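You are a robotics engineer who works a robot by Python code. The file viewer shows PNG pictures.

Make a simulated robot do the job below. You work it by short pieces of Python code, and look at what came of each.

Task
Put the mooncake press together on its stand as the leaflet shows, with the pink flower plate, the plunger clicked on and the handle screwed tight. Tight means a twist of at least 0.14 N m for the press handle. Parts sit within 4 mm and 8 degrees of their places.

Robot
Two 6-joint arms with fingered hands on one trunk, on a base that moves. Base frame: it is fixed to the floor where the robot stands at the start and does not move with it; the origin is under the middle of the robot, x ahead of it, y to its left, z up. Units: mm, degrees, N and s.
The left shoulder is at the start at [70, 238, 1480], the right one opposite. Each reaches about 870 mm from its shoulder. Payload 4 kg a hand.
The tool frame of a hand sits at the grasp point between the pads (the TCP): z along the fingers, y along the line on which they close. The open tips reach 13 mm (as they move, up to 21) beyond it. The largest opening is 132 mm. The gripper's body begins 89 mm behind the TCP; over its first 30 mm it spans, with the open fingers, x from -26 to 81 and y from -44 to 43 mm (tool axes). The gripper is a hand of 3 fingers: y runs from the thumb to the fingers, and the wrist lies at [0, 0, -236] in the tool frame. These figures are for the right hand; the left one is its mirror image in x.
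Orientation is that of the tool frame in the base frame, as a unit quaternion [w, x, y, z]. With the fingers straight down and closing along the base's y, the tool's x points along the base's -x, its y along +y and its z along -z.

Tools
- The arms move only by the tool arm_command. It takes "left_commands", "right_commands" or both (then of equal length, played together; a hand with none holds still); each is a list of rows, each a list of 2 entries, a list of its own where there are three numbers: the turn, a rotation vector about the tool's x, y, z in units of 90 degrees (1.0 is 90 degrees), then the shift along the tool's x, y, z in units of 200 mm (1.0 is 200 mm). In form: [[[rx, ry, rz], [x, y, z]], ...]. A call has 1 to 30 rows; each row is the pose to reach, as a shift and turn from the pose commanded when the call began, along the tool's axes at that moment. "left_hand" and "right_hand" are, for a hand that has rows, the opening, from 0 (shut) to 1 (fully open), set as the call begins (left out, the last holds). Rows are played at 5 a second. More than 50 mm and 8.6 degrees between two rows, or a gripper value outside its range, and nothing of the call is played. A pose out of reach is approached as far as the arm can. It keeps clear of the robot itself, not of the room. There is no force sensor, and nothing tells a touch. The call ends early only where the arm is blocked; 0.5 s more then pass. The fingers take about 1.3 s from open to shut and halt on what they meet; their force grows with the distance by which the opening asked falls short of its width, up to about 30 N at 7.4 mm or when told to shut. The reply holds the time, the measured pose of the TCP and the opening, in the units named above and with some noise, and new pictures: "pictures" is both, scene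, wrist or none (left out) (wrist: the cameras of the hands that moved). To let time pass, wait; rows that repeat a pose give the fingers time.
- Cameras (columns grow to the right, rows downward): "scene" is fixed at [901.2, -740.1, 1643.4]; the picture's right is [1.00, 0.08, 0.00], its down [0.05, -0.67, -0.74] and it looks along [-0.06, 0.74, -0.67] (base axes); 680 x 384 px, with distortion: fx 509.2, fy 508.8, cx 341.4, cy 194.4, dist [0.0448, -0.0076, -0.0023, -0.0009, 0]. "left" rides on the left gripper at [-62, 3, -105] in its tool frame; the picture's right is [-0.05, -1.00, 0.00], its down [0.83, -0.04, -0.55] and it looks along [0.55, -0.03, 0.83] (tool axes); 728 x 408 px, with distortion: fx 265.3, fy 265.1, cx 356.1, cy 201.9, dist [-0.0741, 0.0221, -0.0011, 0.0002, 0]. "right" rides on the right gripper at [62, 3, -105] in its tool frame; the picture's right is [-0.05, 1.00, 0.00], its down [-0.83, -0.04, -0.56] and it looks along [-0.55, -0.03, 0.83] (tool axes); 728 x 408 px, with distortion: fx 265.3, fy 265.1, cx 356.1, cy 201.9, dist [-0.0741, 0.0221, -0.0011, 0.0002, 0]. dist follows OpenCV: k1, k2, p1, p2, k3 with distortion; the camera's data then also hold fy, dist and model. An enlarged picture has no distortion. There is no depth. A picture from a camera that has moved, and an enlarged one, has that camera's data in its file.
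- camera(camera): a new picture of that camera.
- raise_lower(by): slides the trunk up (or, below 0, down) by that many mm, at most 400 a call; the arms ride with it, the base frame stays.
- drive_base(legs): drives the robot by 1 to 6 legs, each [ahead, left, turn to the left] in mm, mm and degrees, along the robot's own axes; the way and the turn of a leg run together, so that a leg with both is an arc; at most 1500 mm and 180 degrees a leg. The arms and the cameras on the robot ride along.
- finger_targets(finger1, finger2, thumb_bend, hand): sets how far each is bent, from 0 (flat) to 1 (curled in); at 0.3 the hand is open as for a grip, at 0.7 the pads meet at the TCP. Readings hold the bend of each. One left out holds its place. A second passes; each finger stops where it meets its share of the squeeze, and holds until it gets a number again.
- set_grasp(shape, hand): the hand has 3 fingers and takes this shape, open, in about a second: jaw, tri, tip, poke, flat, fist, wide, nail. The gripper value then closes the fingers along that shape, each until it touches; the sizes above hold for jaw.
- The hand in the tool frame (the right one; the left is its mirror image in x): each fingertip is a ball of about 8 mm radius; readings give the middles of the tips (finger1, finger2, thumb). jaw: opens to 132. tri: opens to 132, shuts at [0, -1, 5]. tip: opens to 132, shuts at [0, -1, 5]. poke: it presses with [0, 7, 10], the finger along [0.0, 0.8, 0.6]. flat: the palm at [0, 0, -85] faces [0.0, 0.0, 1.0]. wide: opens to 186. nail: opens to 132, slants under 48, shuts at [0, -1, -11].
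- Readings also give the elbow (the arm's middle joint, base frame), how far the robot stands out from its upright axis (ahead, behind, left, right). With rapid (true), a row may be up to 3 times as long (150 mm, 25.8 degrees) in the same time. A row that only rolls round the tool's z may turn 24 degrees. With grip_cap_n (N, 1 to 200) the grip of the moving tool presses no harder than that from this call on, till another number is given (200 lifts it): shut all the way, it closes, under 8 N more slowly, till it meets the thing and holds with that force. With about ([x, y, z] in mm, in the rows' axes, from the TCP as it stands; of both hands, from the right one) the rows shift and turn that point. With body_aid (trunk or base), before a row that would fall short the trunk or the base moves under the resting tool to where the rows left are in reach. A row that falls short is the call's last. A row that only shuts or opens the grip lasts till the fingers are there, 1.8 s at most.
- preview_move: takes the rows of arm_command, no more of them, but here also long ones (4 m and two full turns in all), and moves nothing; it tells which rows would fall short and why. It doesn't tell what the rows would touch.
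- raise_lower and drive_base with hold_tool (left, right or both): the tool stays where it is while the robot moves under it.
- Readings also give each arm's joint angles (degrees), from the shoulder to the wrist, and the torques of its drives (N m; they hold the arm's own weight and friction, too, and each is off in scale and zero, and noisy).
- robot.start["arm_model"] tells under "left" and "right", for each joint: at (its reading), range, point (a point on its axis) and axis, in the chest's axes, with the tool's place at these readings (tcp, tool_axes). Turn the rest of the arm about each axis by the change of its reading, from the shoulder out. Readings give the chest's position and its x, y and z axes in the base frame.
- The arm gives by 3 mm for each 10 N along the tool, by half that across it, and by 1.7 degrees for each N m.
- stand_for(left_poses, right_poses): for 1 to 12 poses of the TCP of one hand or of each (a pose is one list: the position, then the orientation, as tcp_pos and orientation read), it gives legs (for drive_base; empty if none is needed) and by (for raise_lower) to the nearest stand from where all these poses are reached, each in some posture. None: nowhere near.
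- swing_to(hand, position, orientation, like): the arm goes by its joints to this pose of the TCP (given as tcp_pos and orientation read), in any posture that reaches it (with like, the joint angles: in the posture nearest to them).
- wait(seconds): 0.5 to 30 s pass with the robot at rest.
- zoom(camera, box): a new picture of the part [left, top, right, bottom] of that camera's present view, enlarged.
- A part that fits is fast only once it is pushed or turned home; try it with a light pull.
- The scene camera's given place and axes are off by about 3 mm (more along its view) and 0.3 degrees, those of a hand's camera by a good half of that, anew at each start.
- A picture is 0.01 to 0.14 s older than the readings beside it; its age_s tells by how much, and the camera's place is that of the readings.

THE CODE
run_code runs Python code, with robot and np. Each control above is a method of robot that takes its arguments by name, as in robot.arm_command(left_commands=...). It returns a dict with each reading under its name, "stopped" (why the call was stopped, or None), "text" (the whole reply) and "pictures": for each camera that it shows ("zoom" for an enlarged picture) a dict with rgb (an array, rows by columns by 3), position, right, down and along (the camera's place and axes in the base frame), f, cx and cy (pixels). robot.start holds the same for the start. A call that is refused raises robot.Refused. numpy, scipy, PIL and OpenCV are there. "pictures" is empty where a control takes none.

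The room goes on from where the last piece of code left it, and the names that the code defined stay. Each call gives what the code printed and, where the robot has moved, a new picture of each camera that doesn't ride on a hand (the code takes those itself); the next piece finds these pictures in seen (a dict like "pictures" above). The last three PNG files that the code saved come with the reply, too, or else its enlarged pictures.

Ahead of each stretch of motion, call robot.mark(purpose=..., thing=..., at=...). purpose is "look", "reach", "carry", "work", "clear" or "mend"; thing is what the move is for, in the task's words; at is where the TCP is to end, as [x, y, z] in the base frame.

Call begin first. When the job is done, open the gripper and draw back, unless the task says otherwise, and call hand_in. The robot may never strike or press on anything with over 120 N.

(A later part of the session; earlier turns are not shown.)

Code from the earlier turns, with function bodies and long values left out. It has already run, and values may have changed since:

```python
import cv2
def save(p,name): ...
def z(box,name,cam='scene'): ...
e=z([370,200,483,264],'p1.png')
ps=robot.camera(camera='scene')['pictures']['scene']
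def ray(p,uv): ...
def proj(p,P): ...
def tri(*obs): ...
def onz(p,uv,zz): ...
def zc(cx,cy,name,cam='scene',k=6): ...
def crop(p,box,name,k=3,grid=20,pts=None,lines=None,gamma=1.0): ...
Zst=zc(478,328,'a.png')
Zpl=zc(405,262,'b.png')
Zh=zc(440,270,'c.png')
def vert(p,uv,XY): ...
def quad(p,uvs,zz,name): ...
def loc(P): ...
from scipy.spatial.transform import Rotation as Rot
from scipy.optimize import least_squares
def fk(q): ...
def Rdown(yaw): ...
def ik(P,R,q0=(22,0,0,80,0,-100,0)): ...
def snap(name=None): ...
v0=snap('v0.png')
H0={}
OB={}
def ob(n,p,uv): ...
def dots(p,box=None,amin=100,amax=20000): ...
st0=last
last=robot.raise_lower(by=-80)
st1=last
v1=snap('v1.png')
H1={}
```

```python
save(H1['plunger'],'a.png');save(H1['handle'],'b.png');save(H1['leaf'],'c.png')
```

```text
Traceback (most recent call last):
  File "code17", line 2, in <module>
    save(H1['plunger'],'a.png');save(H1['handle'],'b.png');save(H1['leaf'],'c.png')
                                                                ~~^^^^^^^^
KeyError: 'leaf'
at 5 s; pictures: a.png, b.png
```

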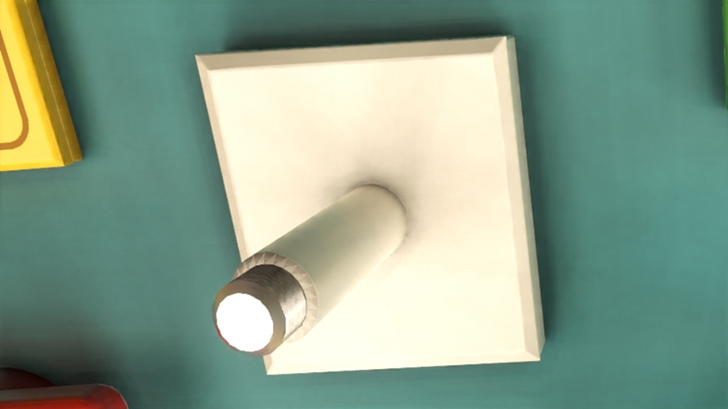

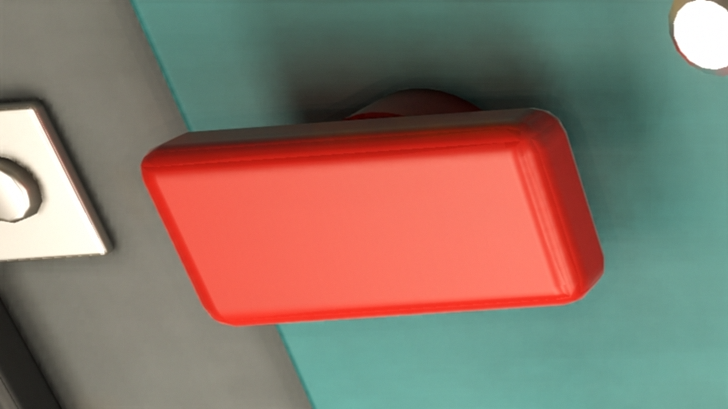

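```python
def zc(cx,cy,name,cam='scene',k=6):
    W,H=(680,384) if cam=='scene' else (728,408)
    w,h=W/k,H/k
    cx=min(max(cx,w/2),W-w/2);cy=min(max(cy,h/2),H-h/2)
    box=[int(round(cx-w/2)),int(round(cy-h/2)),int(round(cx+w/2)),int(round(cy+h/2))]
    p=robot.zoom(camera=cam,box=box)['pictures']['zoom']
    if name: save(p,name)
    return p
def pose(r):
    q=r['right_orientation'];return np.array(r['right_tcp_pos'],float),Rot.from_quat([q[1],q[2],q[3],q[0]]).as_matrix()
def yawof(R): return np.degrees(np.arctan2(R[1,1],R[0,1]))
def show(r):
    P,R=pose(r)
    print('t',r['time'],'tcp',P,'yaw %.2f'%yawof(R),'zaxis',R[:,2].round(4),'gap',r['right_finger_gap'],'stopped',r['stopped'])
    print('  tips',r['right_fingertips'],'bend',r['right_bend']);print('  q',r['right_joint angles'],'tau',r['right_joint torques'])
CMD=list(pose(last)); CMD[1]=Rdown(yawof(CMD[1]))
def prof(n):
    if n<=2: return np.arange(1,n+1)/n
    w=np.ones(n);w[0]=0.5;w[-1]=0.4
    if n>=6: w[1]=0.85;w[-2]=0.75
    return np.cumsum(w)/w.sum()
def play(poses,hand=None,**kw):
    global last
    P0,R0=CMD
    rows=[[ (Rot.from_matrix(R0.T@R).as_rotvec(degrees=True)/90).tolist(), (R0.T@(P-P0)/200).tolist()] for P,R in poses]
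    if hand is not None: kw['right_hand']=float(hand)
    last=robot.arm_command(right_commands=rows,**kw)
    CMD[0],CMD[1]=np.array(poses[-1][0],float),poses[-1][1]
    if last['stopped']: print(last['text'])
    show(last);return last
def line(P,R=None,step=35,astep=7.5,n=None,start=None):
    P0,R0=start or CMD;P=np.array(P,float);R=R0 if R is None else R
    rv=Rot.from_matrix(R0.T@R).as_rotvec()
    if n is None:
        n=1
        while True:
            m=np.diff(np.r_[0,prof(n)]).max()
            if m*np.linalg.norm(P-P0)<=step and m*np.degrees(np.linalg.norm(rv))<=astep:break
            n+=1
    return [(P0+s*(P-P0),R0@Rot.from_rotvec(s*rv).as_matrix()) for s in prof(n)]
def mark(p,t,at): robot.mark(purpose=p,thing=t,at=[round(float(v),1) for v in at])
print(dots(H1['pink']))
for n,u in [('postNL',(179,125)),('postFL',(385,393)),('postNLb',(419,59))]: ob(n,H1['stand'],u)
for n,u in [('slNL',(521,177)),('slNR',(260,122)),('slFR',(208,334)),('slFL',(437,375)),('hole',(356.5,259))]: ob(n,H1['sleeve'],u)
ob('rodtop',H1['plunger'],(244,322))
for n in OB:
    if len(OB[n])>2: print(n,tri(*OB[n][1:]))
pk0=(np.array([307.1,226.6])+[440.1,205.5])/2
print(tri((H0['pink'],(307.1,226.6)),(H1['pink'],(288,240))),tri((H0['pink'],(440.1,205.5)),(H1['pink'],(456,215))))
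T=[1042,16,900]
mark('reach','pink flower plate',T)
play(line(T,Rdown(48.4)),hand=0.5)
st2=last
v2=snap('v2.png')
```

```text
[(396.2, 299.0, 31.1, 43.7, 0.99), (326.3, 287.3, 26.9, 42.8, 0.84), (446.7, 268.8, 34.7, 43.8, 1.0), (287.4, 239.9, 35.2, 45.2, 1.0), (455.5, 215.0, 37.3, 45.6, 1.0), (373.7, 230.0, 69.0, 100.1, 0.54), (292.6, 184.6, 36.4, 46.7, 1.0), (413.3, 166.7, 39.4, 46.3, 1.0), (345.2, 153.6, 38.9, 47.8, 1.0)]
postNL (array([1086. , -164.5,  851.8]), [0.3, 0.3])
postFL (array([1118. , -134.2,  852. ]), [0.2, 0.2])
postNLb (array([1085.1, -163.8,  814.3]), [0.3, 0.3])
slNL (array([941.4,  71.4, 869.8]), [0.2, 0.2])
slNR (array([964.1,  24.5, 870.8]), [0.1, 0.1])
slFR (array([1010.9,   48. ,  870. ]), [0.2, 0.2])
slFL (array([987.7,  94.8, 870. ]), [0.2, 0.2])
hole (array([976.2,  59.9, 869.4]), [0.1, 0.1])
rodtop (array([954.3, -38.7, 895.4]), [0.0, 0.0])
(array([1054. ,   10.5,  819.7]), [0.1, 0.1]) (array([1033.1,   28.8,  819.6]), [0.0, 0.0])
t 8.4 tcp [1039.2   15.4  901.4] yaw 48.42 zaxis [-7.0e-04 -1.9e-03 -1.0e+00] gap 65.9 stopped None
  tips [[11.5, 40.5, 6.3], [-11.8, 41.1, 5.7], [1.1, -41.9, 4.2]] bend [0.5, 0.5, 0.5]
  q [35.1, 0.2, 0.0, 57.5, 0.2, -92.7, -6.4] tau [10.36, -0.3, 0.57, 7.6, 0.03, -0.25, 0.02]
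at 8 s; pictures: scene, v2.png
```

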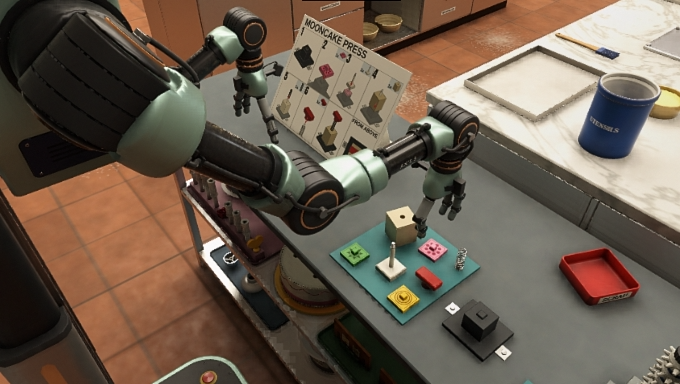

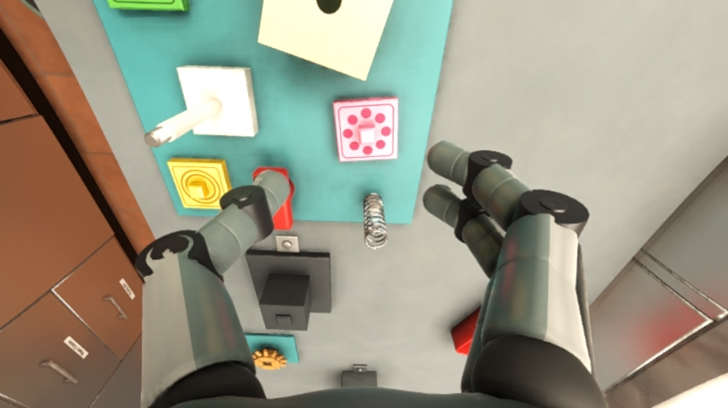

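```python
print(last['text'])
H2={}
H2['pink']=zc(366,128,'a.png','right',k=5.5)
H2['stand']=zc(287,290,'b.png','right',k=4.5)
H2['plunger']=zc(200,105,'c.png','right',k=4.5)
H2['spring']=zc(375,222,None,'right')
H2['sleeve']=zc(328,45,None,'right',k=4.5)
H2['yellow']=zc(200,185,None,'right')
print(dots(H2['pink']))
```

```text
time: 8.4
left_tcp_pos: [625.1, 268.8, 949.9]
left_orientation: [0.0, -0.36, 0.933, 0.0]
left_finger_gap: 131.8
left_shape: jaw
left_bend: [0.3, 0.3, 0.3]
left_fingertips: [[-11.6, 73.9, 5.1], [12.2, 73.7, 4.9], [-0.5, -74.7, 4.1]]
left_joint angles: [10.2, -2.5, 0.0, 103.2, -2.7, -113.4, 89.4]
left_joint torques: [9.13, -1.23, -0.21, 5.71, 0.05, 0.08, -0.06]
left_elbow: [398.3, 63.5, 1090.5]
right_tcp_pos: [1039.2, 15.4, 901.4]
right_orientation: [0.0, 0.355, 0.935, -0.001]
right_finger_gap: 65.9
right_shape: jaw
right_bend: [0.5, 0.5, 0.5]
right_fingertips: [[11.5, 40.5, 6.3], [-11.8, 41.1, 5.7], [1.1, -41.9, 4.2]]
right_joint angles: [35.1, 0.2, 0.0, 57.5, 0.2, -92.7, -6.4]
right_joint torques: [10.36, -0.3, 0.57, 7.6, 0.03, -0.25, 0.02]
right_elbow: [802.2, -199.8, 1154.1]
right joints allow a turn about the tool's z of: [170.0, -160.0]
trunk travel left (down, up): [-845.0, 95.0]
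robot x, y, heading: [432.6, -208.8, 42.0]
stands out: [670.0, 259.0, 309.0, 293.0]
chest position: [438.7, -205.5, 1398.9]
chest axes: [[0.7411, 0.6714, -0.0027], [-0.6714, 0.7411, 0.0], [0.002, 0.0018, 1.0]]
[(370.8, 328.2, 48.0, 51.5, 1.0), (299.2, 304.3, 48.9, 51.3, 1.0), (440.7, 296.4, 48.2, 51.7, 1.0), (264.3, 237.1, 52.1, 53.7, 1.0), (470.6, 225.0, 51.1, 54.4, 1.0), (362.3, 192.6, 33.1, 98.2, 0.93), (289.5, 162.5, 54.5, 55.4, 1.0), (439.0, 153.3, 53.3, 56.4, 1.0), (362.8, 125.9, 55.9, 57.1, 1.0), (279.5, 89.5, 6.8, 39.6, 0.83)]
at 8 s; pictures: a.png, b.png, c.png
```

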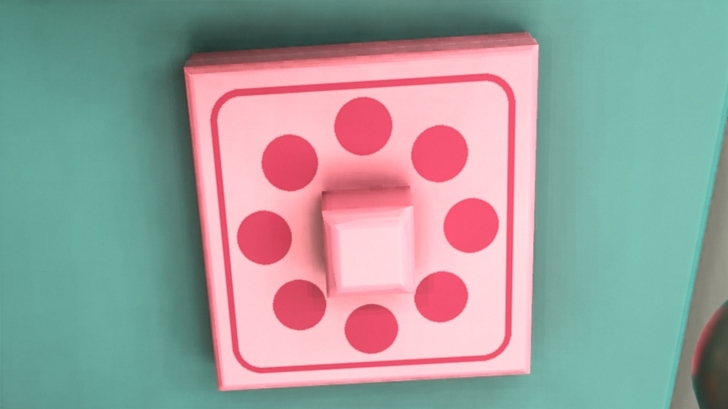

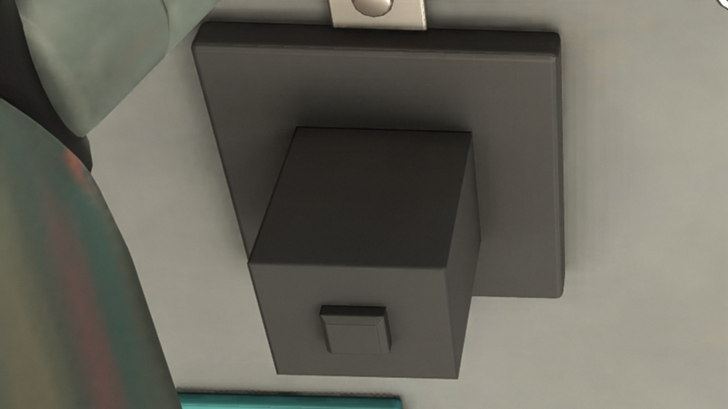

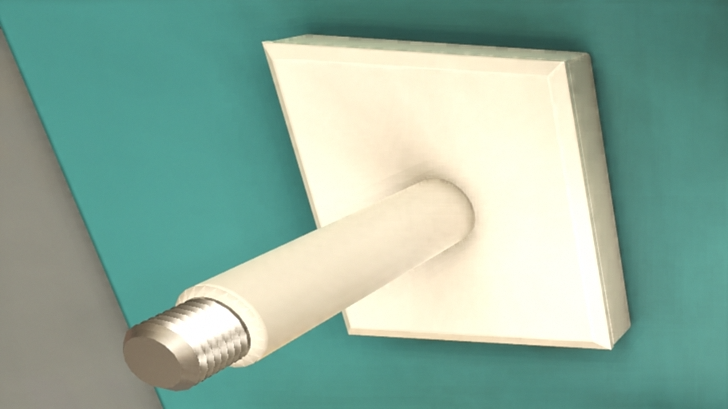

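```python
save(H2['spring'],'a.png');save(H2['sleeve'],'b.png')
Zt=zc(440,215,'c.png')
```

```text
at 8 s; pictures: a.png, b.png, c.png
```

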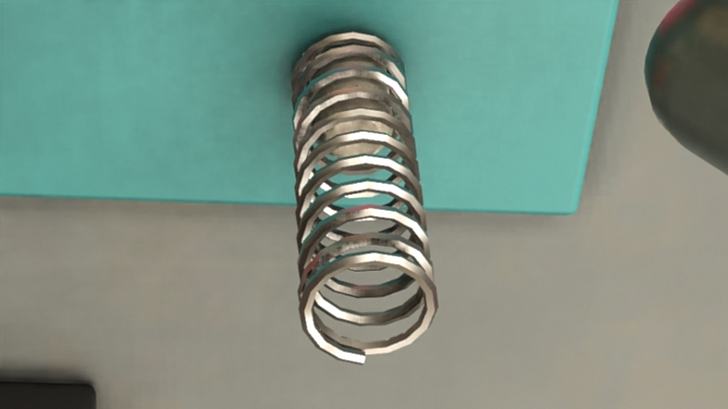

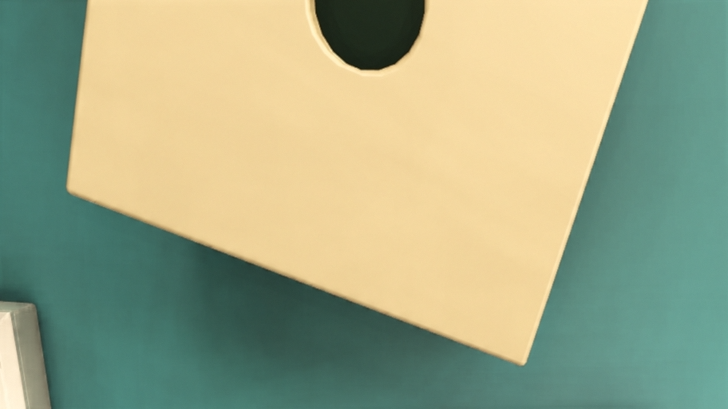

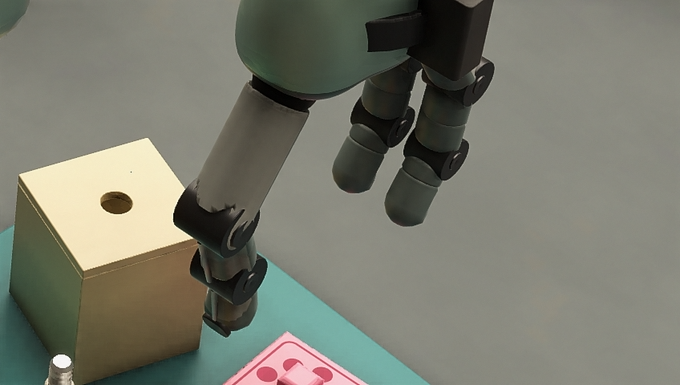

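```python
for n,u in [('postNL',(248,264)),('postFL',(446,267)),('postFR',(458,379)),('postNR',(276,374)),('postNLb',(297,127)),('postFLb',(472,131))]: ob(n,H2['stand'],u)
ob('postFLb',H1['stand'],(572,295));ob('postFLb',H0['stand'],(570,257))
ob('slNR',H2['sleeve'],(66,192));ob('slFR',H2['sleeve'],(525,366))
ob('rodtop',H2['plunger'],(152,362))
ob('springtop',H2['spring'],(369,305))
# dots: N,NL,L,FL,F,FR,R,NR
D0={'N':(354.8,153.3),'NL':(407.7,164.5),'L':(440.1,205.5),'FL':(432.4,251.8),'F':(391.4,276.6),'R':(307.1,226.6),'NR':(312.9,179.6)}
D1={'N':(345.2,153.6),'NL':(413.3,166.7),'L':(455.5,215.0),'FL':(446.7,268.8),'R':(287.4,239.9),'NR':(292.6,184.6)}
D2={'N':(264.3,237.1),'NL':(289.5,162.5),'L':(362.8,125.9),'FL':(439.0,153.3),'F':(470.6,225.0),'FR':(440.7,296.4),'R':(370.8,328.2),'NR':(299.2,304.3)}
DS={'N':(354.2,313.7),'NL':(338.9,293.1),'L':(346.9,272.5),'FR':(417.5,293.5),'R':(409.5,314.4),'NR':(382.6,322.2)}
for p,Dd in [(H0['pink'],D0),(H1['pink'],D1),(H2['pink'],D2),(e,DS)]:
    for k,u in Dd.items(): ob('dot'+k,p,u)
for n,u0,u1,u2 in [('plNL',(496,49),(508,37),(262,41)),('plFL',(521,343),(539,360),(566,61)),('plFR',(273,356),(267,375),(611,349)),('plNR',(221,66),(195,55),(348,334))]:
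    ob(n,H0['plunger'],u0);ob(n,H1['plunger'],u1);ob(n,H2['plunger'],u2)
def camM(p): 
    M=np.array([p['right'],p['down'],p['along']]).T
    U,_,Vt=np.linalg.svd(M);return U@Vt
def key(p): return tuple(np.round(p['position'],1))
SK=key(ps)
def corr(p,mount=None,view=None,sc=None):
    q=dict(p);M=camM(p);o=np.array(p['position'],float)
    if key(p)==SK:
        d=SC if sc is None else sc
    else:
        d=(MOUNT if mount is None else mount)+(VIEW.get(key(p),np.zeros(6)) if view is None else view)
    o=o+M@d[:3];M=M@Rot.from_rotvec(np.radians(d[3:])).as_matrix()
    q['position']=o;q['right'],q['down'],q['along']=M.T
    return q
def bundle(verbose=True):
    global MOUNT,VIEW,SC,PT
    names=[n for n in OB if len(OB[n])>1]
    keys=sorted({key(p) for n in names for p,u in OB[n]}-{SK})
    X0=np.array([tri(*OB[n])[0] for n in names])
    nk=len(keys)
    def f(x,det=False):
        m=x[:6];s=x[6:12];vw=x[12:12+6*nk].reshape(-1,6);X=x[12+6*nk:].reshape(-1,3)
        res=[m[:3]/1.7,m[3:]/0.2,s[:3]/8,s[3:]/0.7,(vw[:,:3]/0.4).ravel(),(vw[:,3:]/0.08).ravel()]
        cache={}
        for i,n in enumerate(names):
            for p,u in OB[n]:
                if id(p) not in cache: cache[id(p)]=corr(p,m,None if key(p)==SK else vw[keys.index(key(p))],s)
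                d=proj(cache[id(p)],X[i])[0]-u
                if det and np.linalg.norm(d)>2.5: print('   big',n,key(p),d.round(1))
                res.append(d/(0.6 if n.startswith('dot') else 1.3))
        return np.concatenate(res)
    s=least_squares(f,np.r_[np.zeros(12+6*nk),X0.ravel()],loss='soft_l1',f_scale=2)
    x=s.x;f(x,True);MOUNT=x[:6];SC=x[6:12];VIEW={k:x[12+6*i:18+6*i] for i,k in enumerate(keys)};PT=dict(zip(names,x[12+6*nk:].reshape(-1,3)))
    sd=np.sqrt(np.diag(np.linalg.inv(s.jac.T@s.jac)))
    print('mount',MOUNT.round(2),'sd',sd[:6].round(2));print('scene',SC.round(2))
    for k in keys: print(k,VIEW[k].round(2))
    if verbose:
        for i,n in enumerate(names): print(n,PT[n].round(1),sd[12+6*nk+3*i:][:3].round(1))
bundle()
```

```text
mount [-1.1  -1.49 -1.09  0.1  -0.02  0.01] sd [0.65 1.16 1.55 0.11 0.13 0.16]
scene [ 1.24 -2.96  7.5  -0.19  0.32  0.1 ]
(np.float64(901.1), np.float64(-23.2), np.float64(1107.7)) [-0.19  0.22 -0.1  -0.03  0.   -0.02]
(np.float64(904.1), np.float64(-23.2), np.float64(1028.0)) [ 0.11 -0.31  0.17  0.04 -0.02  0.03]
(np.float64(995.8), np.float64(58.4), np.float64(1006.2)) [ 0.02  0.   -0.13  0.01  0.02 -0.  ]
postNL [1087.1 -168.6  849.3] [0.8 0.9 2.2]
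postNR [1117.3 -201.   849.9] [1.  1.1 2.3]
postFR [1150.1 -170.8  849.4] [1.1 1.  2.3]
postFL [1119.7 -138.1  849.2] [0.9 0.9 2.3]
postNLb [1087.3 -168.8  809.8] [0.9 0.9 2.4]
screwL [1076.4 -124.9  804.7] [0.8 0.8 2.4]
slNL [941.1  70.5 866.5] [0.7 1.  2.4]
slNR [964.4  23.1 866.7] [0.5 0.6 2.2]
slFR [1011.8   46.6  866.8] [0.5 0.6 2.2]
slFL [988.4  94.6 866.1] [0.7 1.1 2.4]
hole [976.4  58.7 866.4] [0.6 0.8 2.4]
rodtop [955.1 -41.6 889.7] [0.5 0.5 2.1]
springtop [1097.6  -23.5  858. ] [0.8 0.6 2.2]
postFLb [1119.9 -138.5  809.4] [1.1 0.9 2.5]
dotN [1036.1    7.4  814.7] [0.5 0.6 2.4]
dotNL [1031.3   17.1  814.6] [0.5 0.6 2.4]
dotL [1034.7   27.3  814.5] [0.6 0.6 2.4]
dotFL [1044.4   32.1  814.6] [0.6 0.6 2.4]
dotF [1054.6   28.7  814.7] [0.6 0.6 2.4]
dotR [1056.     8.7  814.7] [0.6 0.6 2.4]
dotNR [1046.3    4.   814.7] [0.6 0.6 2.4]
dotFR [1059.5   19.   814.6] [0.6 0.6 2.4]
plNL [922.7 -39.8 817.1] [0.6 0.5 2.3]
plFL [956.9  -9.3 816.7] [0.5 0.5 2.3]
plFR [987.5 -43.2 817.4] [0.5 0.5 2.3]
plNR [953.5 -73.9 817.6] [0.5 0.6 2.3]
at 8 s; pictures: none, as the robot has not moved
```

```python
def tipsW(r):
    P,R=pose(r);return [P+R@np.array(t) for t in r['right_fingertips']]
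def ballL(p,c,rad=8):
    o=np.array(p['position']);d=c-o;L=np.linalg.norm(d);d/=L;a=np.cross(d,[0,0,1.]);a/=np.linalg.norm(a);b=np.cross(d,a)
    rr=rad*L/np.sqrt(L*L-rad*rad)
    return [c+rr*(a*np.cos(t)+b*np.sin(t)) for t in np.linspace(0,2*np.pi,40)]
F1=zc(450,180,None,'right',k=4);F2=zc(265,195,None,'right',k=4)
for p,nm in [(F1,'a.png'),(F2,'b.png')]:
    q=corr(p,view=np.zeros(6));crop(q,(0,0,728,408),nm,k=1.3,grid=50,lines=[ballL(q,c) for c in tipsW(last)],gamma=0.7)
q=corr(Zt);crop(q,(150,100,500,385),'c.png',k=2.5,lines=[ballL(q,c) for c in tipsW(last)],gamma=0.7);
```

```text
at 8 s; pictures: a.png, b.png, c.png
```

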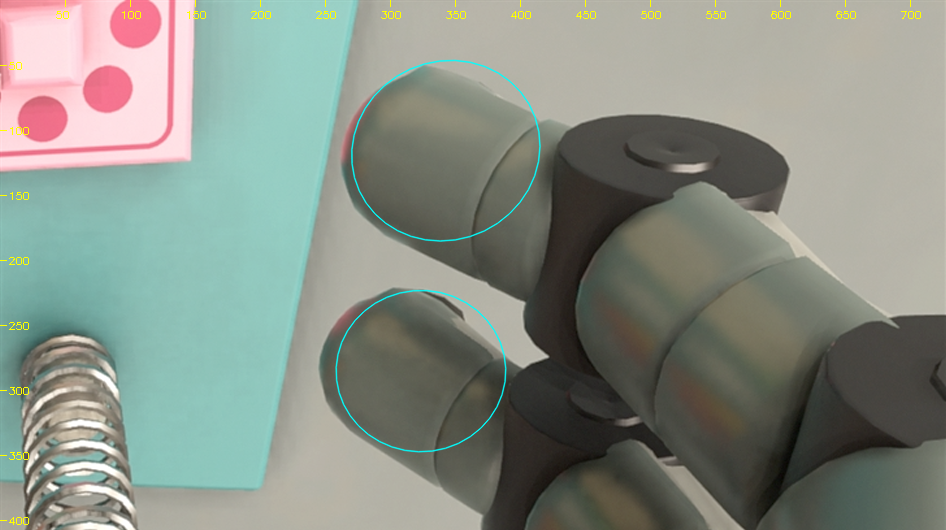

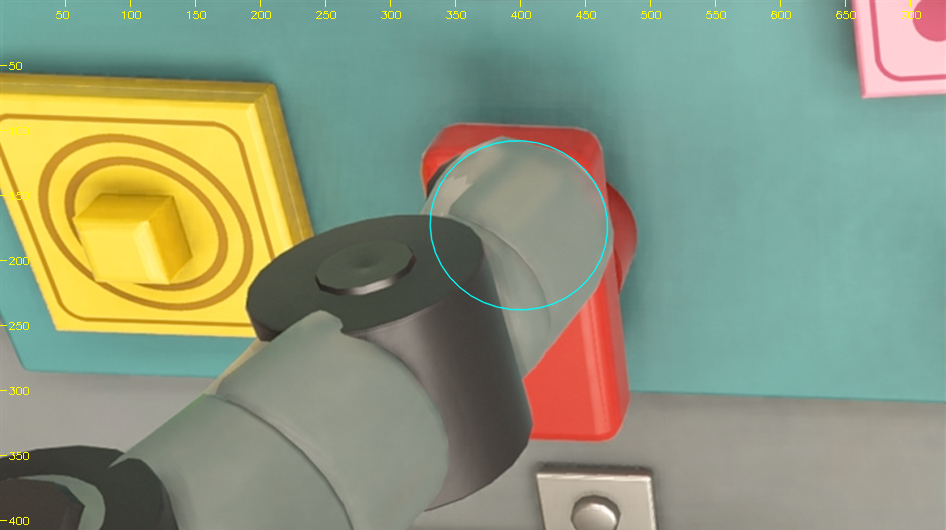

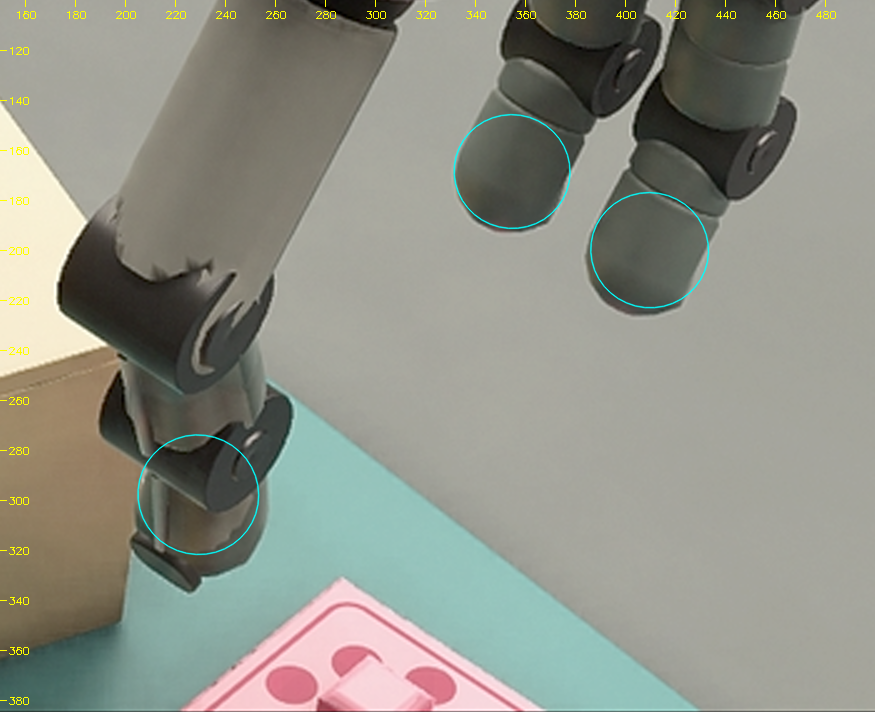

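```python
def off(): return pose(last)[0]-CMD[0]
def go(P,yaw=None,R=None,hand=None,step=35,n=None,**kw):
    if R is None: R=CMD[1] if yaw is None else Rdown(yaw)
    return play(line(np.array(P,float)-off(),R,step=step,n=n),hand=hand,**kw)
T=[1045.4,18.0,822.5]
mark('reach','pink flower plate',T)
go(T,48.9,step=18)
st3=last
v3=snap('v3.png')
H3={'pink':zc(355,205,'a.png','right',k=3)}
Zt=zc(432,240,'b.png')
print(dots(H3['pink']))
```

```text
t 10.4 tcp [1045.8   20.   820.6] yaw 48.89 zaxis [-0.0084 -0.0054 -0.9999] gap 65.9 stopped None
  tips [[11.5, 40.5, 6.3], [-11.8, 41.1, 5.7], [1.1, -41.9, 4.2]] bend [0.5, 0.5, 0.5]
  q [45.1, 0.3, 0.0, 25.0, 0.2, -70.5, -7.0] tau [11.18, -0.13, 0.23, 6.75, 0.03, -0.18, 0.04]
[(369.1, 212.3, 30.4, 43.9, 0.98), (311.4, 192.6, 35.0, 46.2, 0.98), (426.0, 188.4, 35.2, 42.5, 1.0), (279.6, 143.6, 38.9, 45.6, 1.0), (450.9, 136.3, 39.1, 45.0, 1.0), (360.9, 113.6, 46.3, 83.3, 0.94), (298.5, 87.7, 42.6, 47.8, 1.0), (424.5, 82.2, 42.9, 47.6, 1.0), (360.0, 60.5, 45.5, 48.7, 1.0), (276.5, 32.0, 6.8, 22.3, 0.86), (298.0, 31.0, 6.7, 29.8, 0.85), (320.5, 30.0, 6.8, 22.3, 0.86), (237.7, 12.7, 7.1, 24.2, 0.87), (296.8, 5.7, 9.9, 75.4, 0.87)]
at 10 s; pictures: scene, v3.png, a.png, b.png
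```

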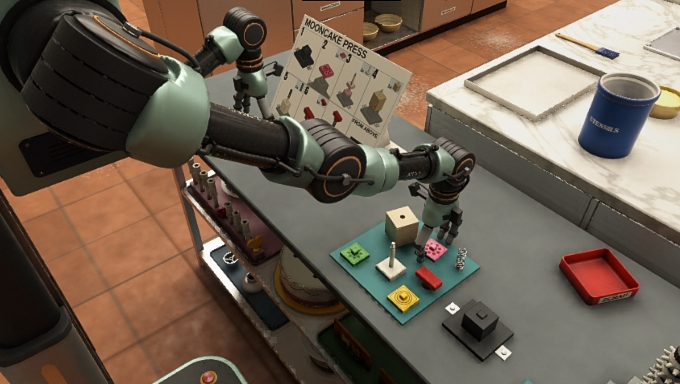

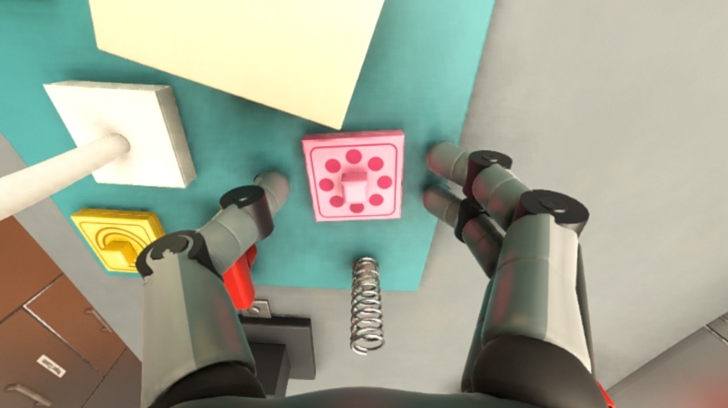

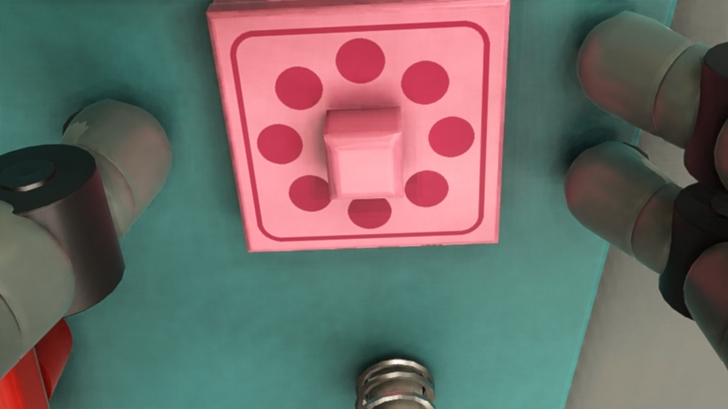

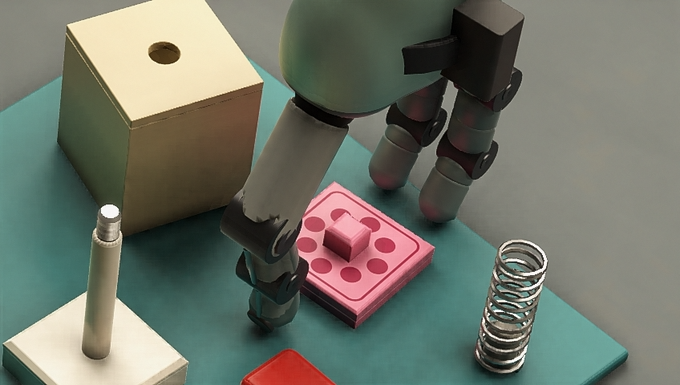

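```python
for k,u in {'N':(279.6,143.6),'NL':(298.5,87.7),'L':(360.0,60.5),'FL':(424.5,82.2),'F':(450.9,136.3)}.items(): ob('dot'+k,H3['pink'],u)
Hs=zc(367,305,'a.png','right',k=3.6)
Hx=zc(120,130,'b.png','right',k=3)
bundle(False)
c=(PT['dotN']+PT['dotF']+PT['dotL']+PT['dotR'])/4;print(c)
P,R=pose(last);print('plate top centre in tool',R.T@(c-P))
q=corr(Zt);crop(q,(220,120,500,360),'c.png',k=3,lines=[ballL(q,c) for c in tipsW(last)],gamma=0.7);
```

```text
mount [-0.89 -1.57 -1.04  0.11  0.    0.01] sd [0.59 1.13 1.54 0.1  0.13 0.16]
scene [ 0.99 -3.05  4.69 -0.2   0.31  0.11]
(np.float64(901.1), np.float64(-23.2), np.float64(1107.7)) [-0.19  0.26 -0.18 -0.03  0.   -0.02]
(np.float64(904.1), np.float64(-23.2), np.float64(1028.0)) [ 0.11 -0.38  0.27  0.04 -0.02  0.03]
(np.float64(995.8), np.float64(58.4), np.float64(1006.2)) [ 0.07 -0.22 -0.12  0.03  0.02 -0.01]
(np.float64(1002.3), np.float64(63.2), np.float64(926.1)) [-0.04  0.24 -0.03 -0.02 -0.   -0.01]
[1045.55670187   18.38366119  813.63531782]
plate top centre in tool [-0.89907652 -1.31085023  6.97508968]
at 10 s; pictures: a.png, b.png, c.png
```

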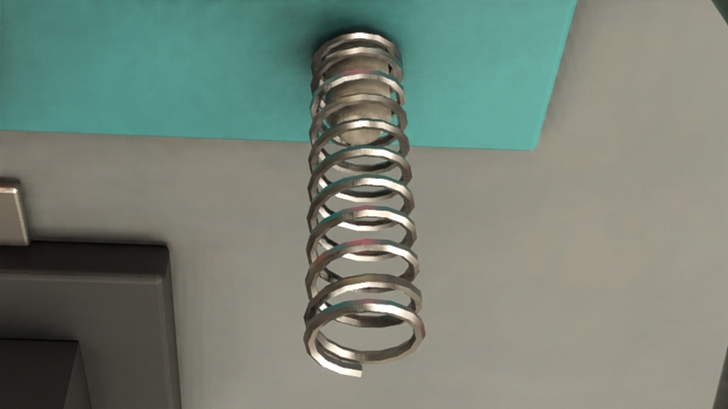

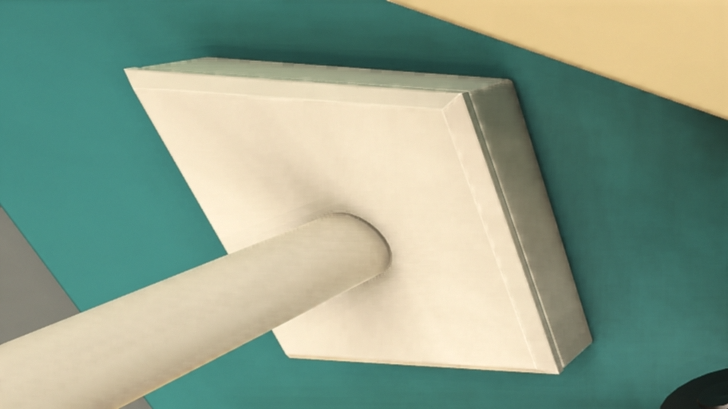

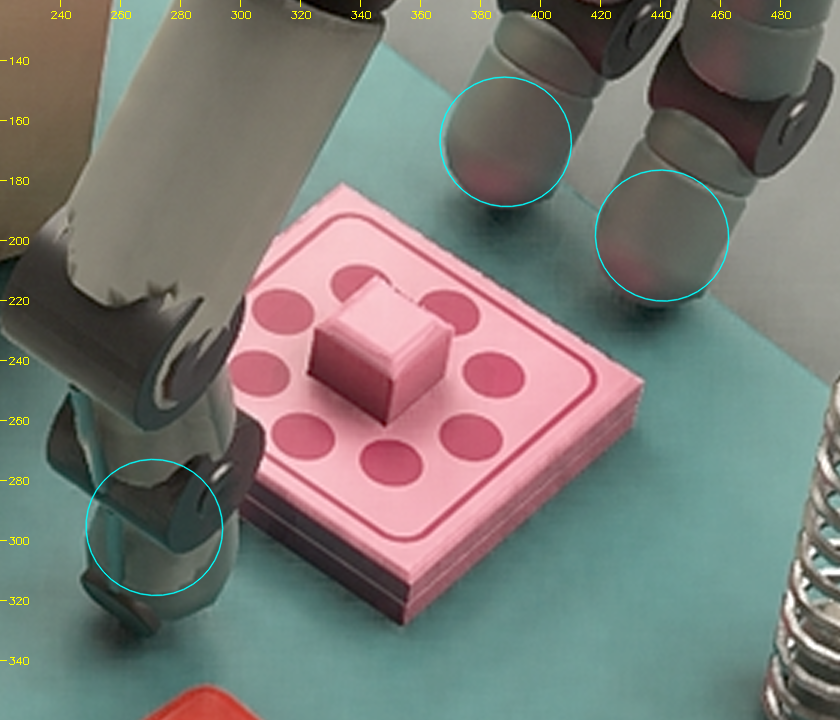

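```python
def rel(d,yaw=0,hand=None,n=None,step=35,tool=False,**kw):
    d=np.array(d,float)
    if tool: d=CMD[1]@d
    R=Rot.from_euler('z',yaw,degrees=True).as_matrix()@CMD[1]
    return play(line(CMD[0]+d,R,step=step,n=n),hand=hand,**kw)
mark('reach','pink flower plate',[1045.6,18.6,819.5])
rel([-0.9,-1.0,1.1],tool=True,n=1,hand=0.0,grip_cap_n=10)
v4=snap('v4.png')
H4=zc(355,180,'a.png','right',k=3)
Zt=zc(432,240,'b.png')
print(dots(H4))
```

```text
t 11.1 tcp [1046.2   18.3  821.8] yaw 48.89 zaxis [-0.0084 -0.0054 -0.9999] gap 53.1 stopped None
  tips [[11.6, 35.3, 5.6], [-11.6, 35.1, 5.7], [-0.5, -36.2, 3.6]] bend [0.54, 0.54, 0.54]
  q [44.0, 0.4, 0.0, 27.1, 0.3, -71.3, -7.2] tau [11.18, -0.05, 0.77, 7.31, 0.08, -0.24, 0.08]
[(378.7, 282.7, 30.7, 44.0, 0.98), (320.6, 263.1, 35.2, 46.7, 0.98), (435.8, 258.5, 35.4, 43.2, 1.0), (288.7, 213.5, 39.2, 45.7, 1.0), (461.4, 205.8, 39.8, 45.9, 1.0), (371.0, 182.3, 46.7, 84.0, 0.93), (496.0, 155.0, 6.7, 23.7, 0.86), (308.3, 157.1, 43.2, 47.9, 1.0), (435.1, 151.0, 43.6, 48.3, 1.0), (497.0, 128.5, 6.7, 28.3, 0.85), (370.1, 129.2, 46.2, 49.3, 1.0), (290.6, 100.4, 6.8, 104.8, 0.75), (339.0, 98.0, 6.7, 23.7, 0.86), (457.5, 92.0, 6.8, 22.3, 0.86), (257.6, 80.1, 7.8, 63.8, 0.8)]
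at 11 s; pictures: scene, v4.png, a.png, b.png
```

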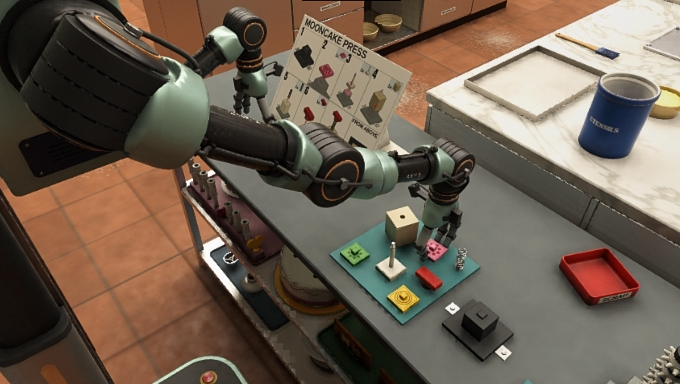

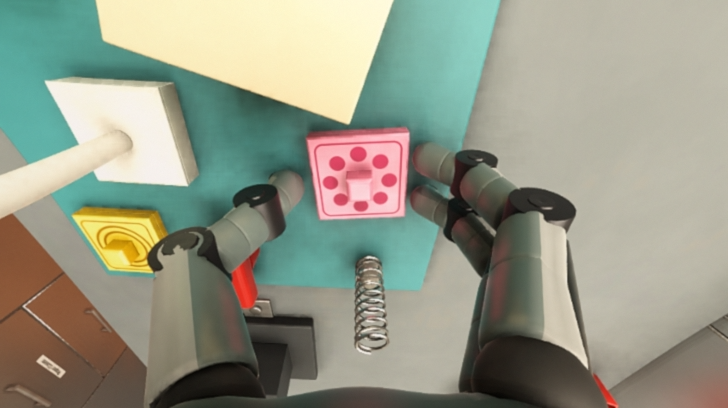

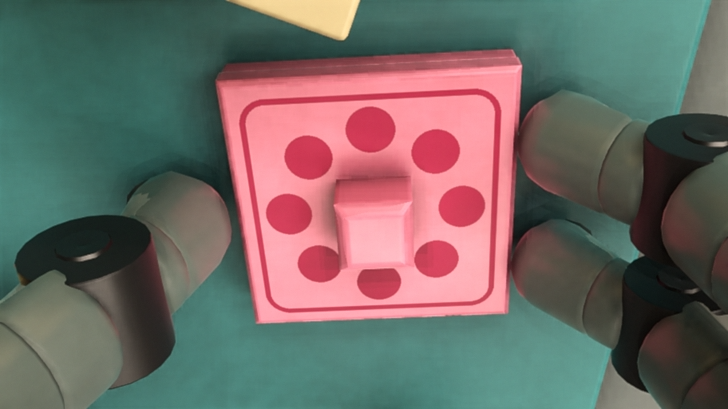

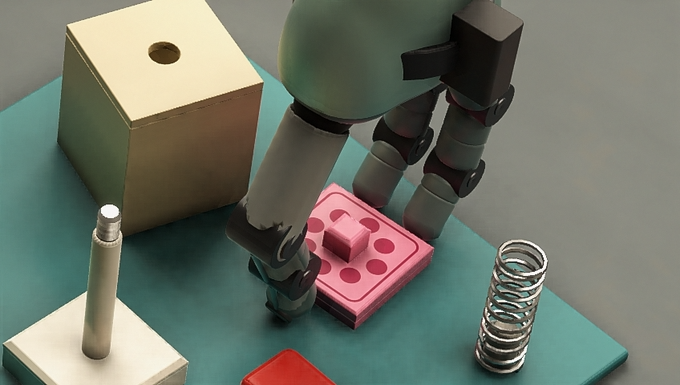

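```python
last=robot.wait(seconds=0.5);show(last)
CAMT=dict(position=np.array([62,3,-105.]))
def toolcam(r,p):
    P,R=pose(r);return R.T@(np.array(p['position'])-P),R.T@camM(p)
tc=[toolcam(r,p) for r,p in [(st0,v0),(st1,v1),(st2,v2),(st3,v3)]]
print([t[0].round(2) for t in tc])
CO=np.mean([t[0] for t in tc],0);U,_,Vt=np.linalg.svd(np.mean([t[1] for t in tc],0));CM=U@Vt
def intool(p):
    q=dict(p);q['position']=CO+CM@MOUNT[:3];M=CM@Rot.from_rotvec(np.radians(MOUNT[3:])).as_matrix();q['right'],q['down'],q['along']=M.T;return q
RD=np.mean([np.linalg.norm(PT['dot'+a]-PT['dot'+b])/2 for a,b in [('N','F'),('L','R'),('NL','FR'),('FL','NR')]]);print('RD',RD)
def platefit(p,uv,level=True):
    # uv: dots N,NL,L,FL,F ; tool frame: F=+y, L=+x
    ang=np.radians([-90,-45,0,45,90]);Xm=np.c_[RD*np.cos(ang),RD*np.sin(ang),0*ang];q=intool(p)
    def f(x): return np.r_[(proj(q,Rot.from_rotvec(np.radians(x[3:])).apply(Xm)+x[:3])-np.array(uv)).ravel()/0.3,x[3:5]/(0.3 if level else 5)]
    s=least_squares(f,[0,0,7,0,0,0]);return s.x.round(2),np.abs(s.fun).max().round(1)
print('before',platefit(H3['pink'],[(279.6,143.6),(298.5,87.7),(360.0,60.5),(424.5,82.2),(450.9,136.3)]))
print('mid',platefit(H4,[(288.7,213.5),(308.3,157.1),(370.1,129.2),(435.1,151.0),(461.4,205.8)]))
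H5=zc(355,180,'a.png','right',k=3)
Zt=zc(432,240,'b.png')
def five(p):
    d=[t for t in dots(p) if t[4]>0.985 and t[2]>25 and t[3]/t[2]<1.4];d=sorted(d,key=lambda t:t[1])[:5];return [t[:2] for t in sorted(d)]
print(five(H5),platefit(H5,five(H5)),platefit(H5,five(H5),False))
```

```text
t 11.8 tcp [1046.1   17.9  821.7] yaw 48.89 zaxis [-0.0084 -0.0054 -0.9999] gap 42.0 stopped None
  tips [[11.6, 29.0, 4.6], [-11.9, 29.6, 5.5], [-0.4, -29.8, 4.4]] bend [0.58, 0.57, 0.57]
  q [44.0, 0.4, 0.0, 27.0, 0.3, -71.4, -7.1] tau [11.24, -0.01, 0.12, 6.33, -0.01, -0.11, -0.02]
[array([  63.13,    3.65, -106.36]), array([  62.25,    3.69, -106.18]), array([  60.93,    3.16, -104.85]), array([  61.48,    2.93, -105.36])]
RD 14.181764670681991
before (array([-0.  , -1.16,  6.97, -0.17, -0.02,  0.04]), np.float64(1.0))
mid (array([ 1.24,  0.52,  6.67, -0.16, -0.02, -0.11]), np.float64(1.0))
[(281.2, 214.0), (300.3, 157.6), (362.1, 129.9), (427.2, 151.8), (453.7, 206.7)] (array([ 1.21, -0.74,  6.61, -0.22, -0.04, -0.02]), np.float64(0.9)) (array([ 1.2 , -0.73,  6.61, -0.61, -0.17, -0.16]), np.float64(0.7))
at 12 s; pictures: scene, a.png, b.png
```

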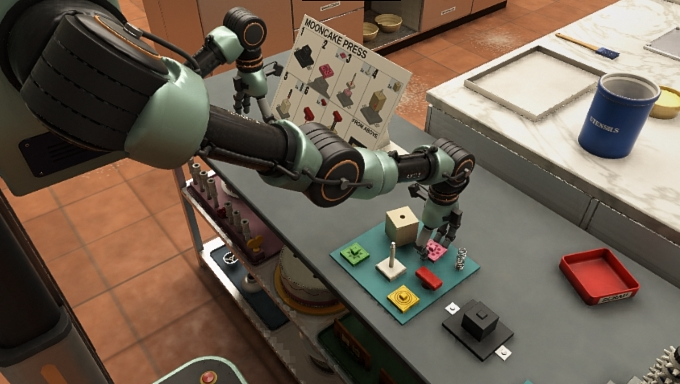

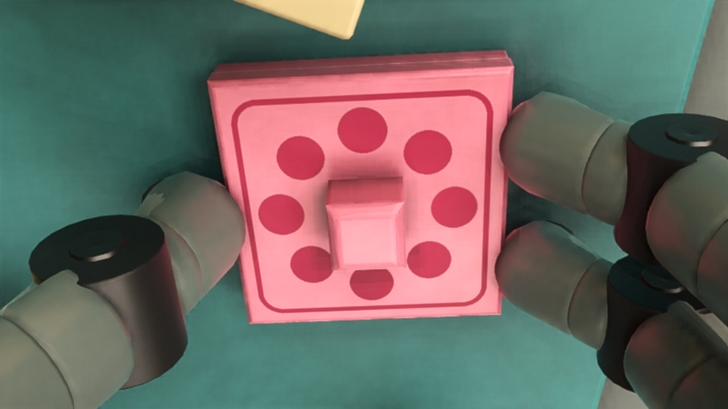

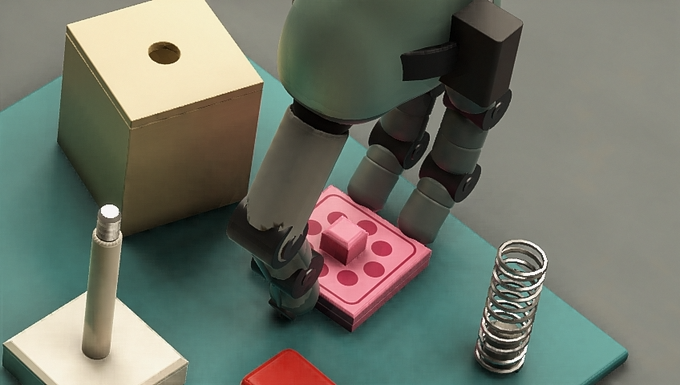

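```python
def tp(p=None):
    p=p or snap()
    R=camM(p)@CM.T;return np.array(p['position'])-R@CO,R
def off(): return tp()[0]-CMD[0]
print(tp()[0],CMD[0])
mark('carry','pink flower plate',[1046,16,875])
play(line(CMD[0]+[0,-2,56],step=14))
print(tp()[0],CMD[0])
H5=zc(355,180,'a.png','right',k=3)
print(five(H5),platefit(H5,five(H5)),platefit(H5,five(H5),False))
v=snap('v.png')
```

```text
[1045.71545887   17.23986413  819.97055398] [1048.22083181   17.25479889  820.        ]
t 14.3 tcp [1046.5   14.2  877.5] yaw 48.89 zaxis [-0.0084 -0.0054 -0.9999] gap 0.1 stopped None
  tips [[12.5, 4.2, 4.3], [-11.6, 4.3, 3.7], [-0.3, -3.3, 2.8]] bend [0.72, 0.72, 0.7]
  q [37.2, 0.8, 0.0, 49.9, 0.6, -87.4, -7.2] tau [10.6, 0.42, 0.28, 7.35, 0.1, -0.16, 0.07]
[1047.74861727   14.20371584  878.016333  ] [1048.22083181   15.25479889  876.        ]
[(285.2, 79.5), (304.4, 36.1), (351.1, 19.3), (395.8, 41.4), (411.3, 86.6)] (array([ 2.130e+00, -4.930e+00,  6.397e+01, -8.000e-02, -4.000e-02,
        6.210e+00]), np.float64(1.1)) (array([ 2.1 , -4.93, 64.02, -0.61, -0.53,  6.08]), np.float64(0.8))
at 14 s; pictures: scene, a.png, v.png
```

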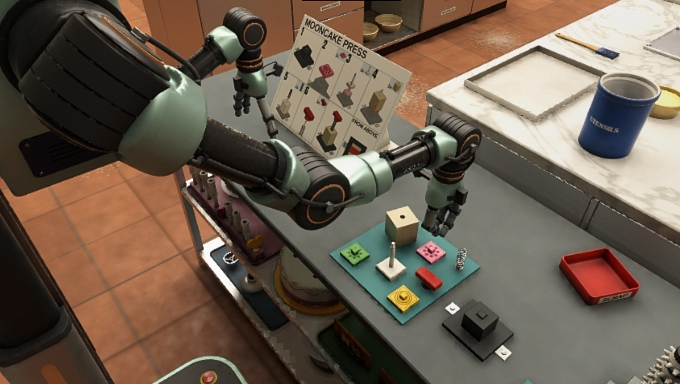

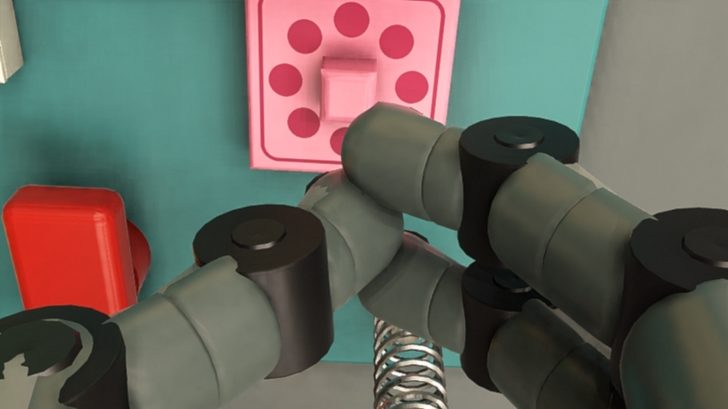

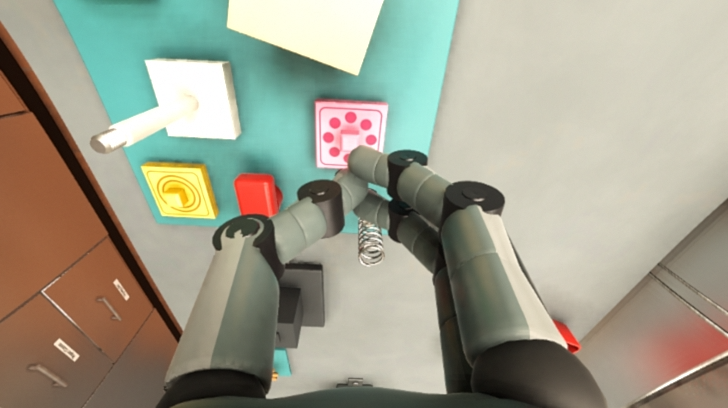

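```python
Zt=zc(436,232,None)
crop(Zt,(220,40,500,385),'a.png',k=2.6,gamma=0.6)
Hf=zc(365,185,None,'right',k=5);crop(Hf,(0,0,728,408),'b.png',k=1.3,grid=50,gamma=0.6)
print(onz(corr(Zt),(300,300),813.6))
```

```text
[1037.62721469   14.2476762   813.6       ]
at 14 s; pictures: a.png, b.png
```

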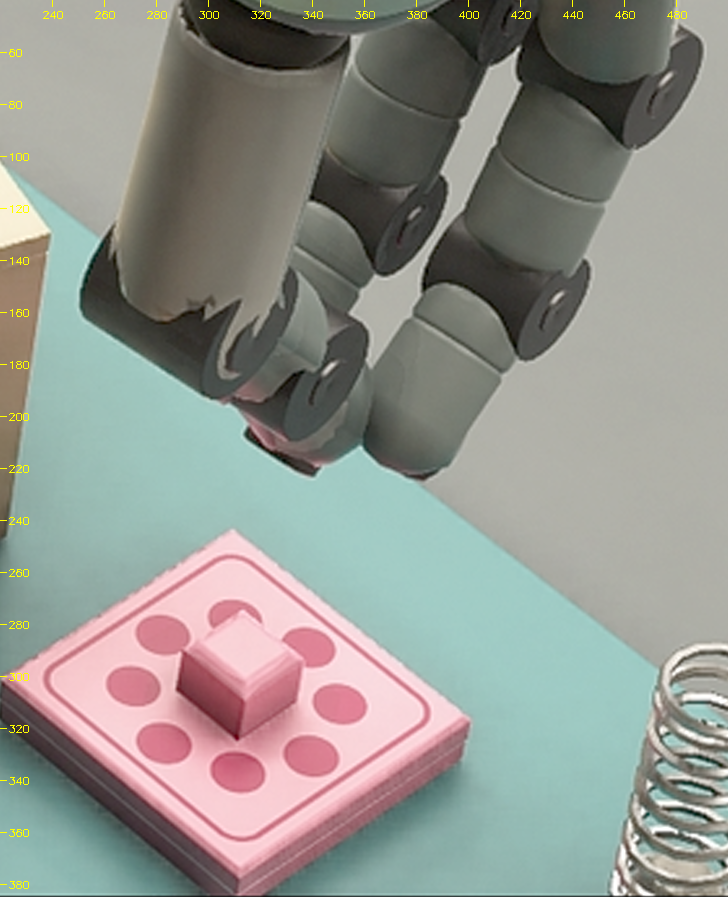

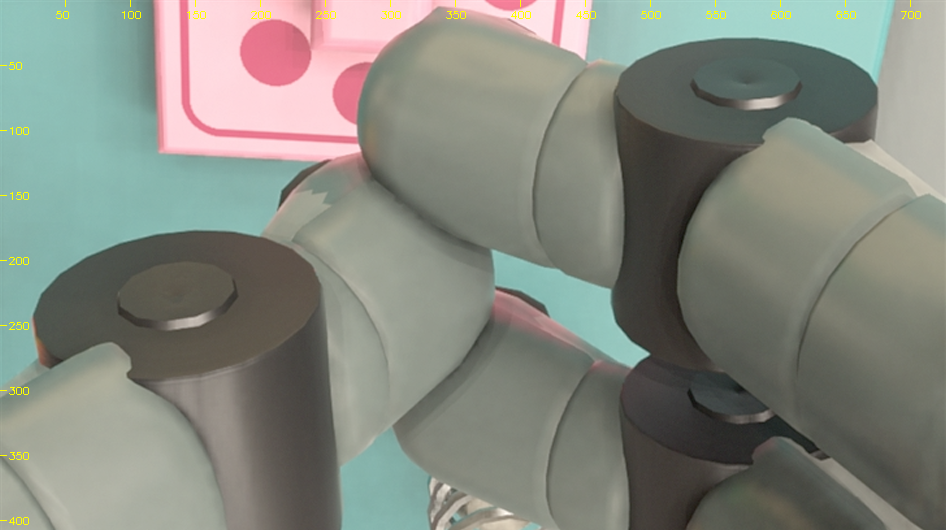

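```python
P,R=tp()
PK=P+R@np.array([2.1,-4.93,64.0]);print('plate top centre',PK)
mark('mend','pink flower plate',PK+[0,0,25])
last=robot.set_grasp(shape='nail',hand='right');show(last)
T=PK+[0,0,34]
go(T,42.7,hand=22/132,n=7)
v=snap('v.png');print(tp(v)[0],T)
H5=zc(355,180,'a.png','right',k=3)
Zt=zc(434,238,'b.png')
```

```text
plate top centre [1042.50603325   11.44419387  814.0662333 ]
t 15.2 tcp [1046.3   14.1  877.5] yaw 48.89 zaxis [-0.0084 -0.0054 -0.9999] gap 132.0 stopped None
  tips [[11.7, 66.2, 8.1], [-12.5, 67.1, 8.0], [0.4, -70.0, 7.1]] bend [0.34, 0.34, 0.32]
  q [37.2, 0.8, 0.0, 49.9, 0.6, -87.4, -7.2] tau [10.91, 0.07, 0.06, 7.75, 0.11, -0.14, -0.05]
t 17.1 tcp [1041.6   13.   846.4] yaw 42.71 zaxis [-0.005  -0.0065 -1.    ] gap 26.7 stopped None
  tips [[12.0, 20.0, -11.1], [-11.8, 20.0, -9.7], [0.1, -28.3, -11.8]] bend [0.68, 0.68, 0.44]
  q [37.7, 0.6, 0.0, 43.2, 0.5, -81.2, -0.9] tau [10.98, 0.35, 0.04, 7.66, 0.04, -0.26, 0.05]
[1041.37425818   11.97411952  845.30206563] [1042.50603325   11.44419387  848.0662333 ]
at 17 s; pictures: scene, v.png, a.png, b.png
```

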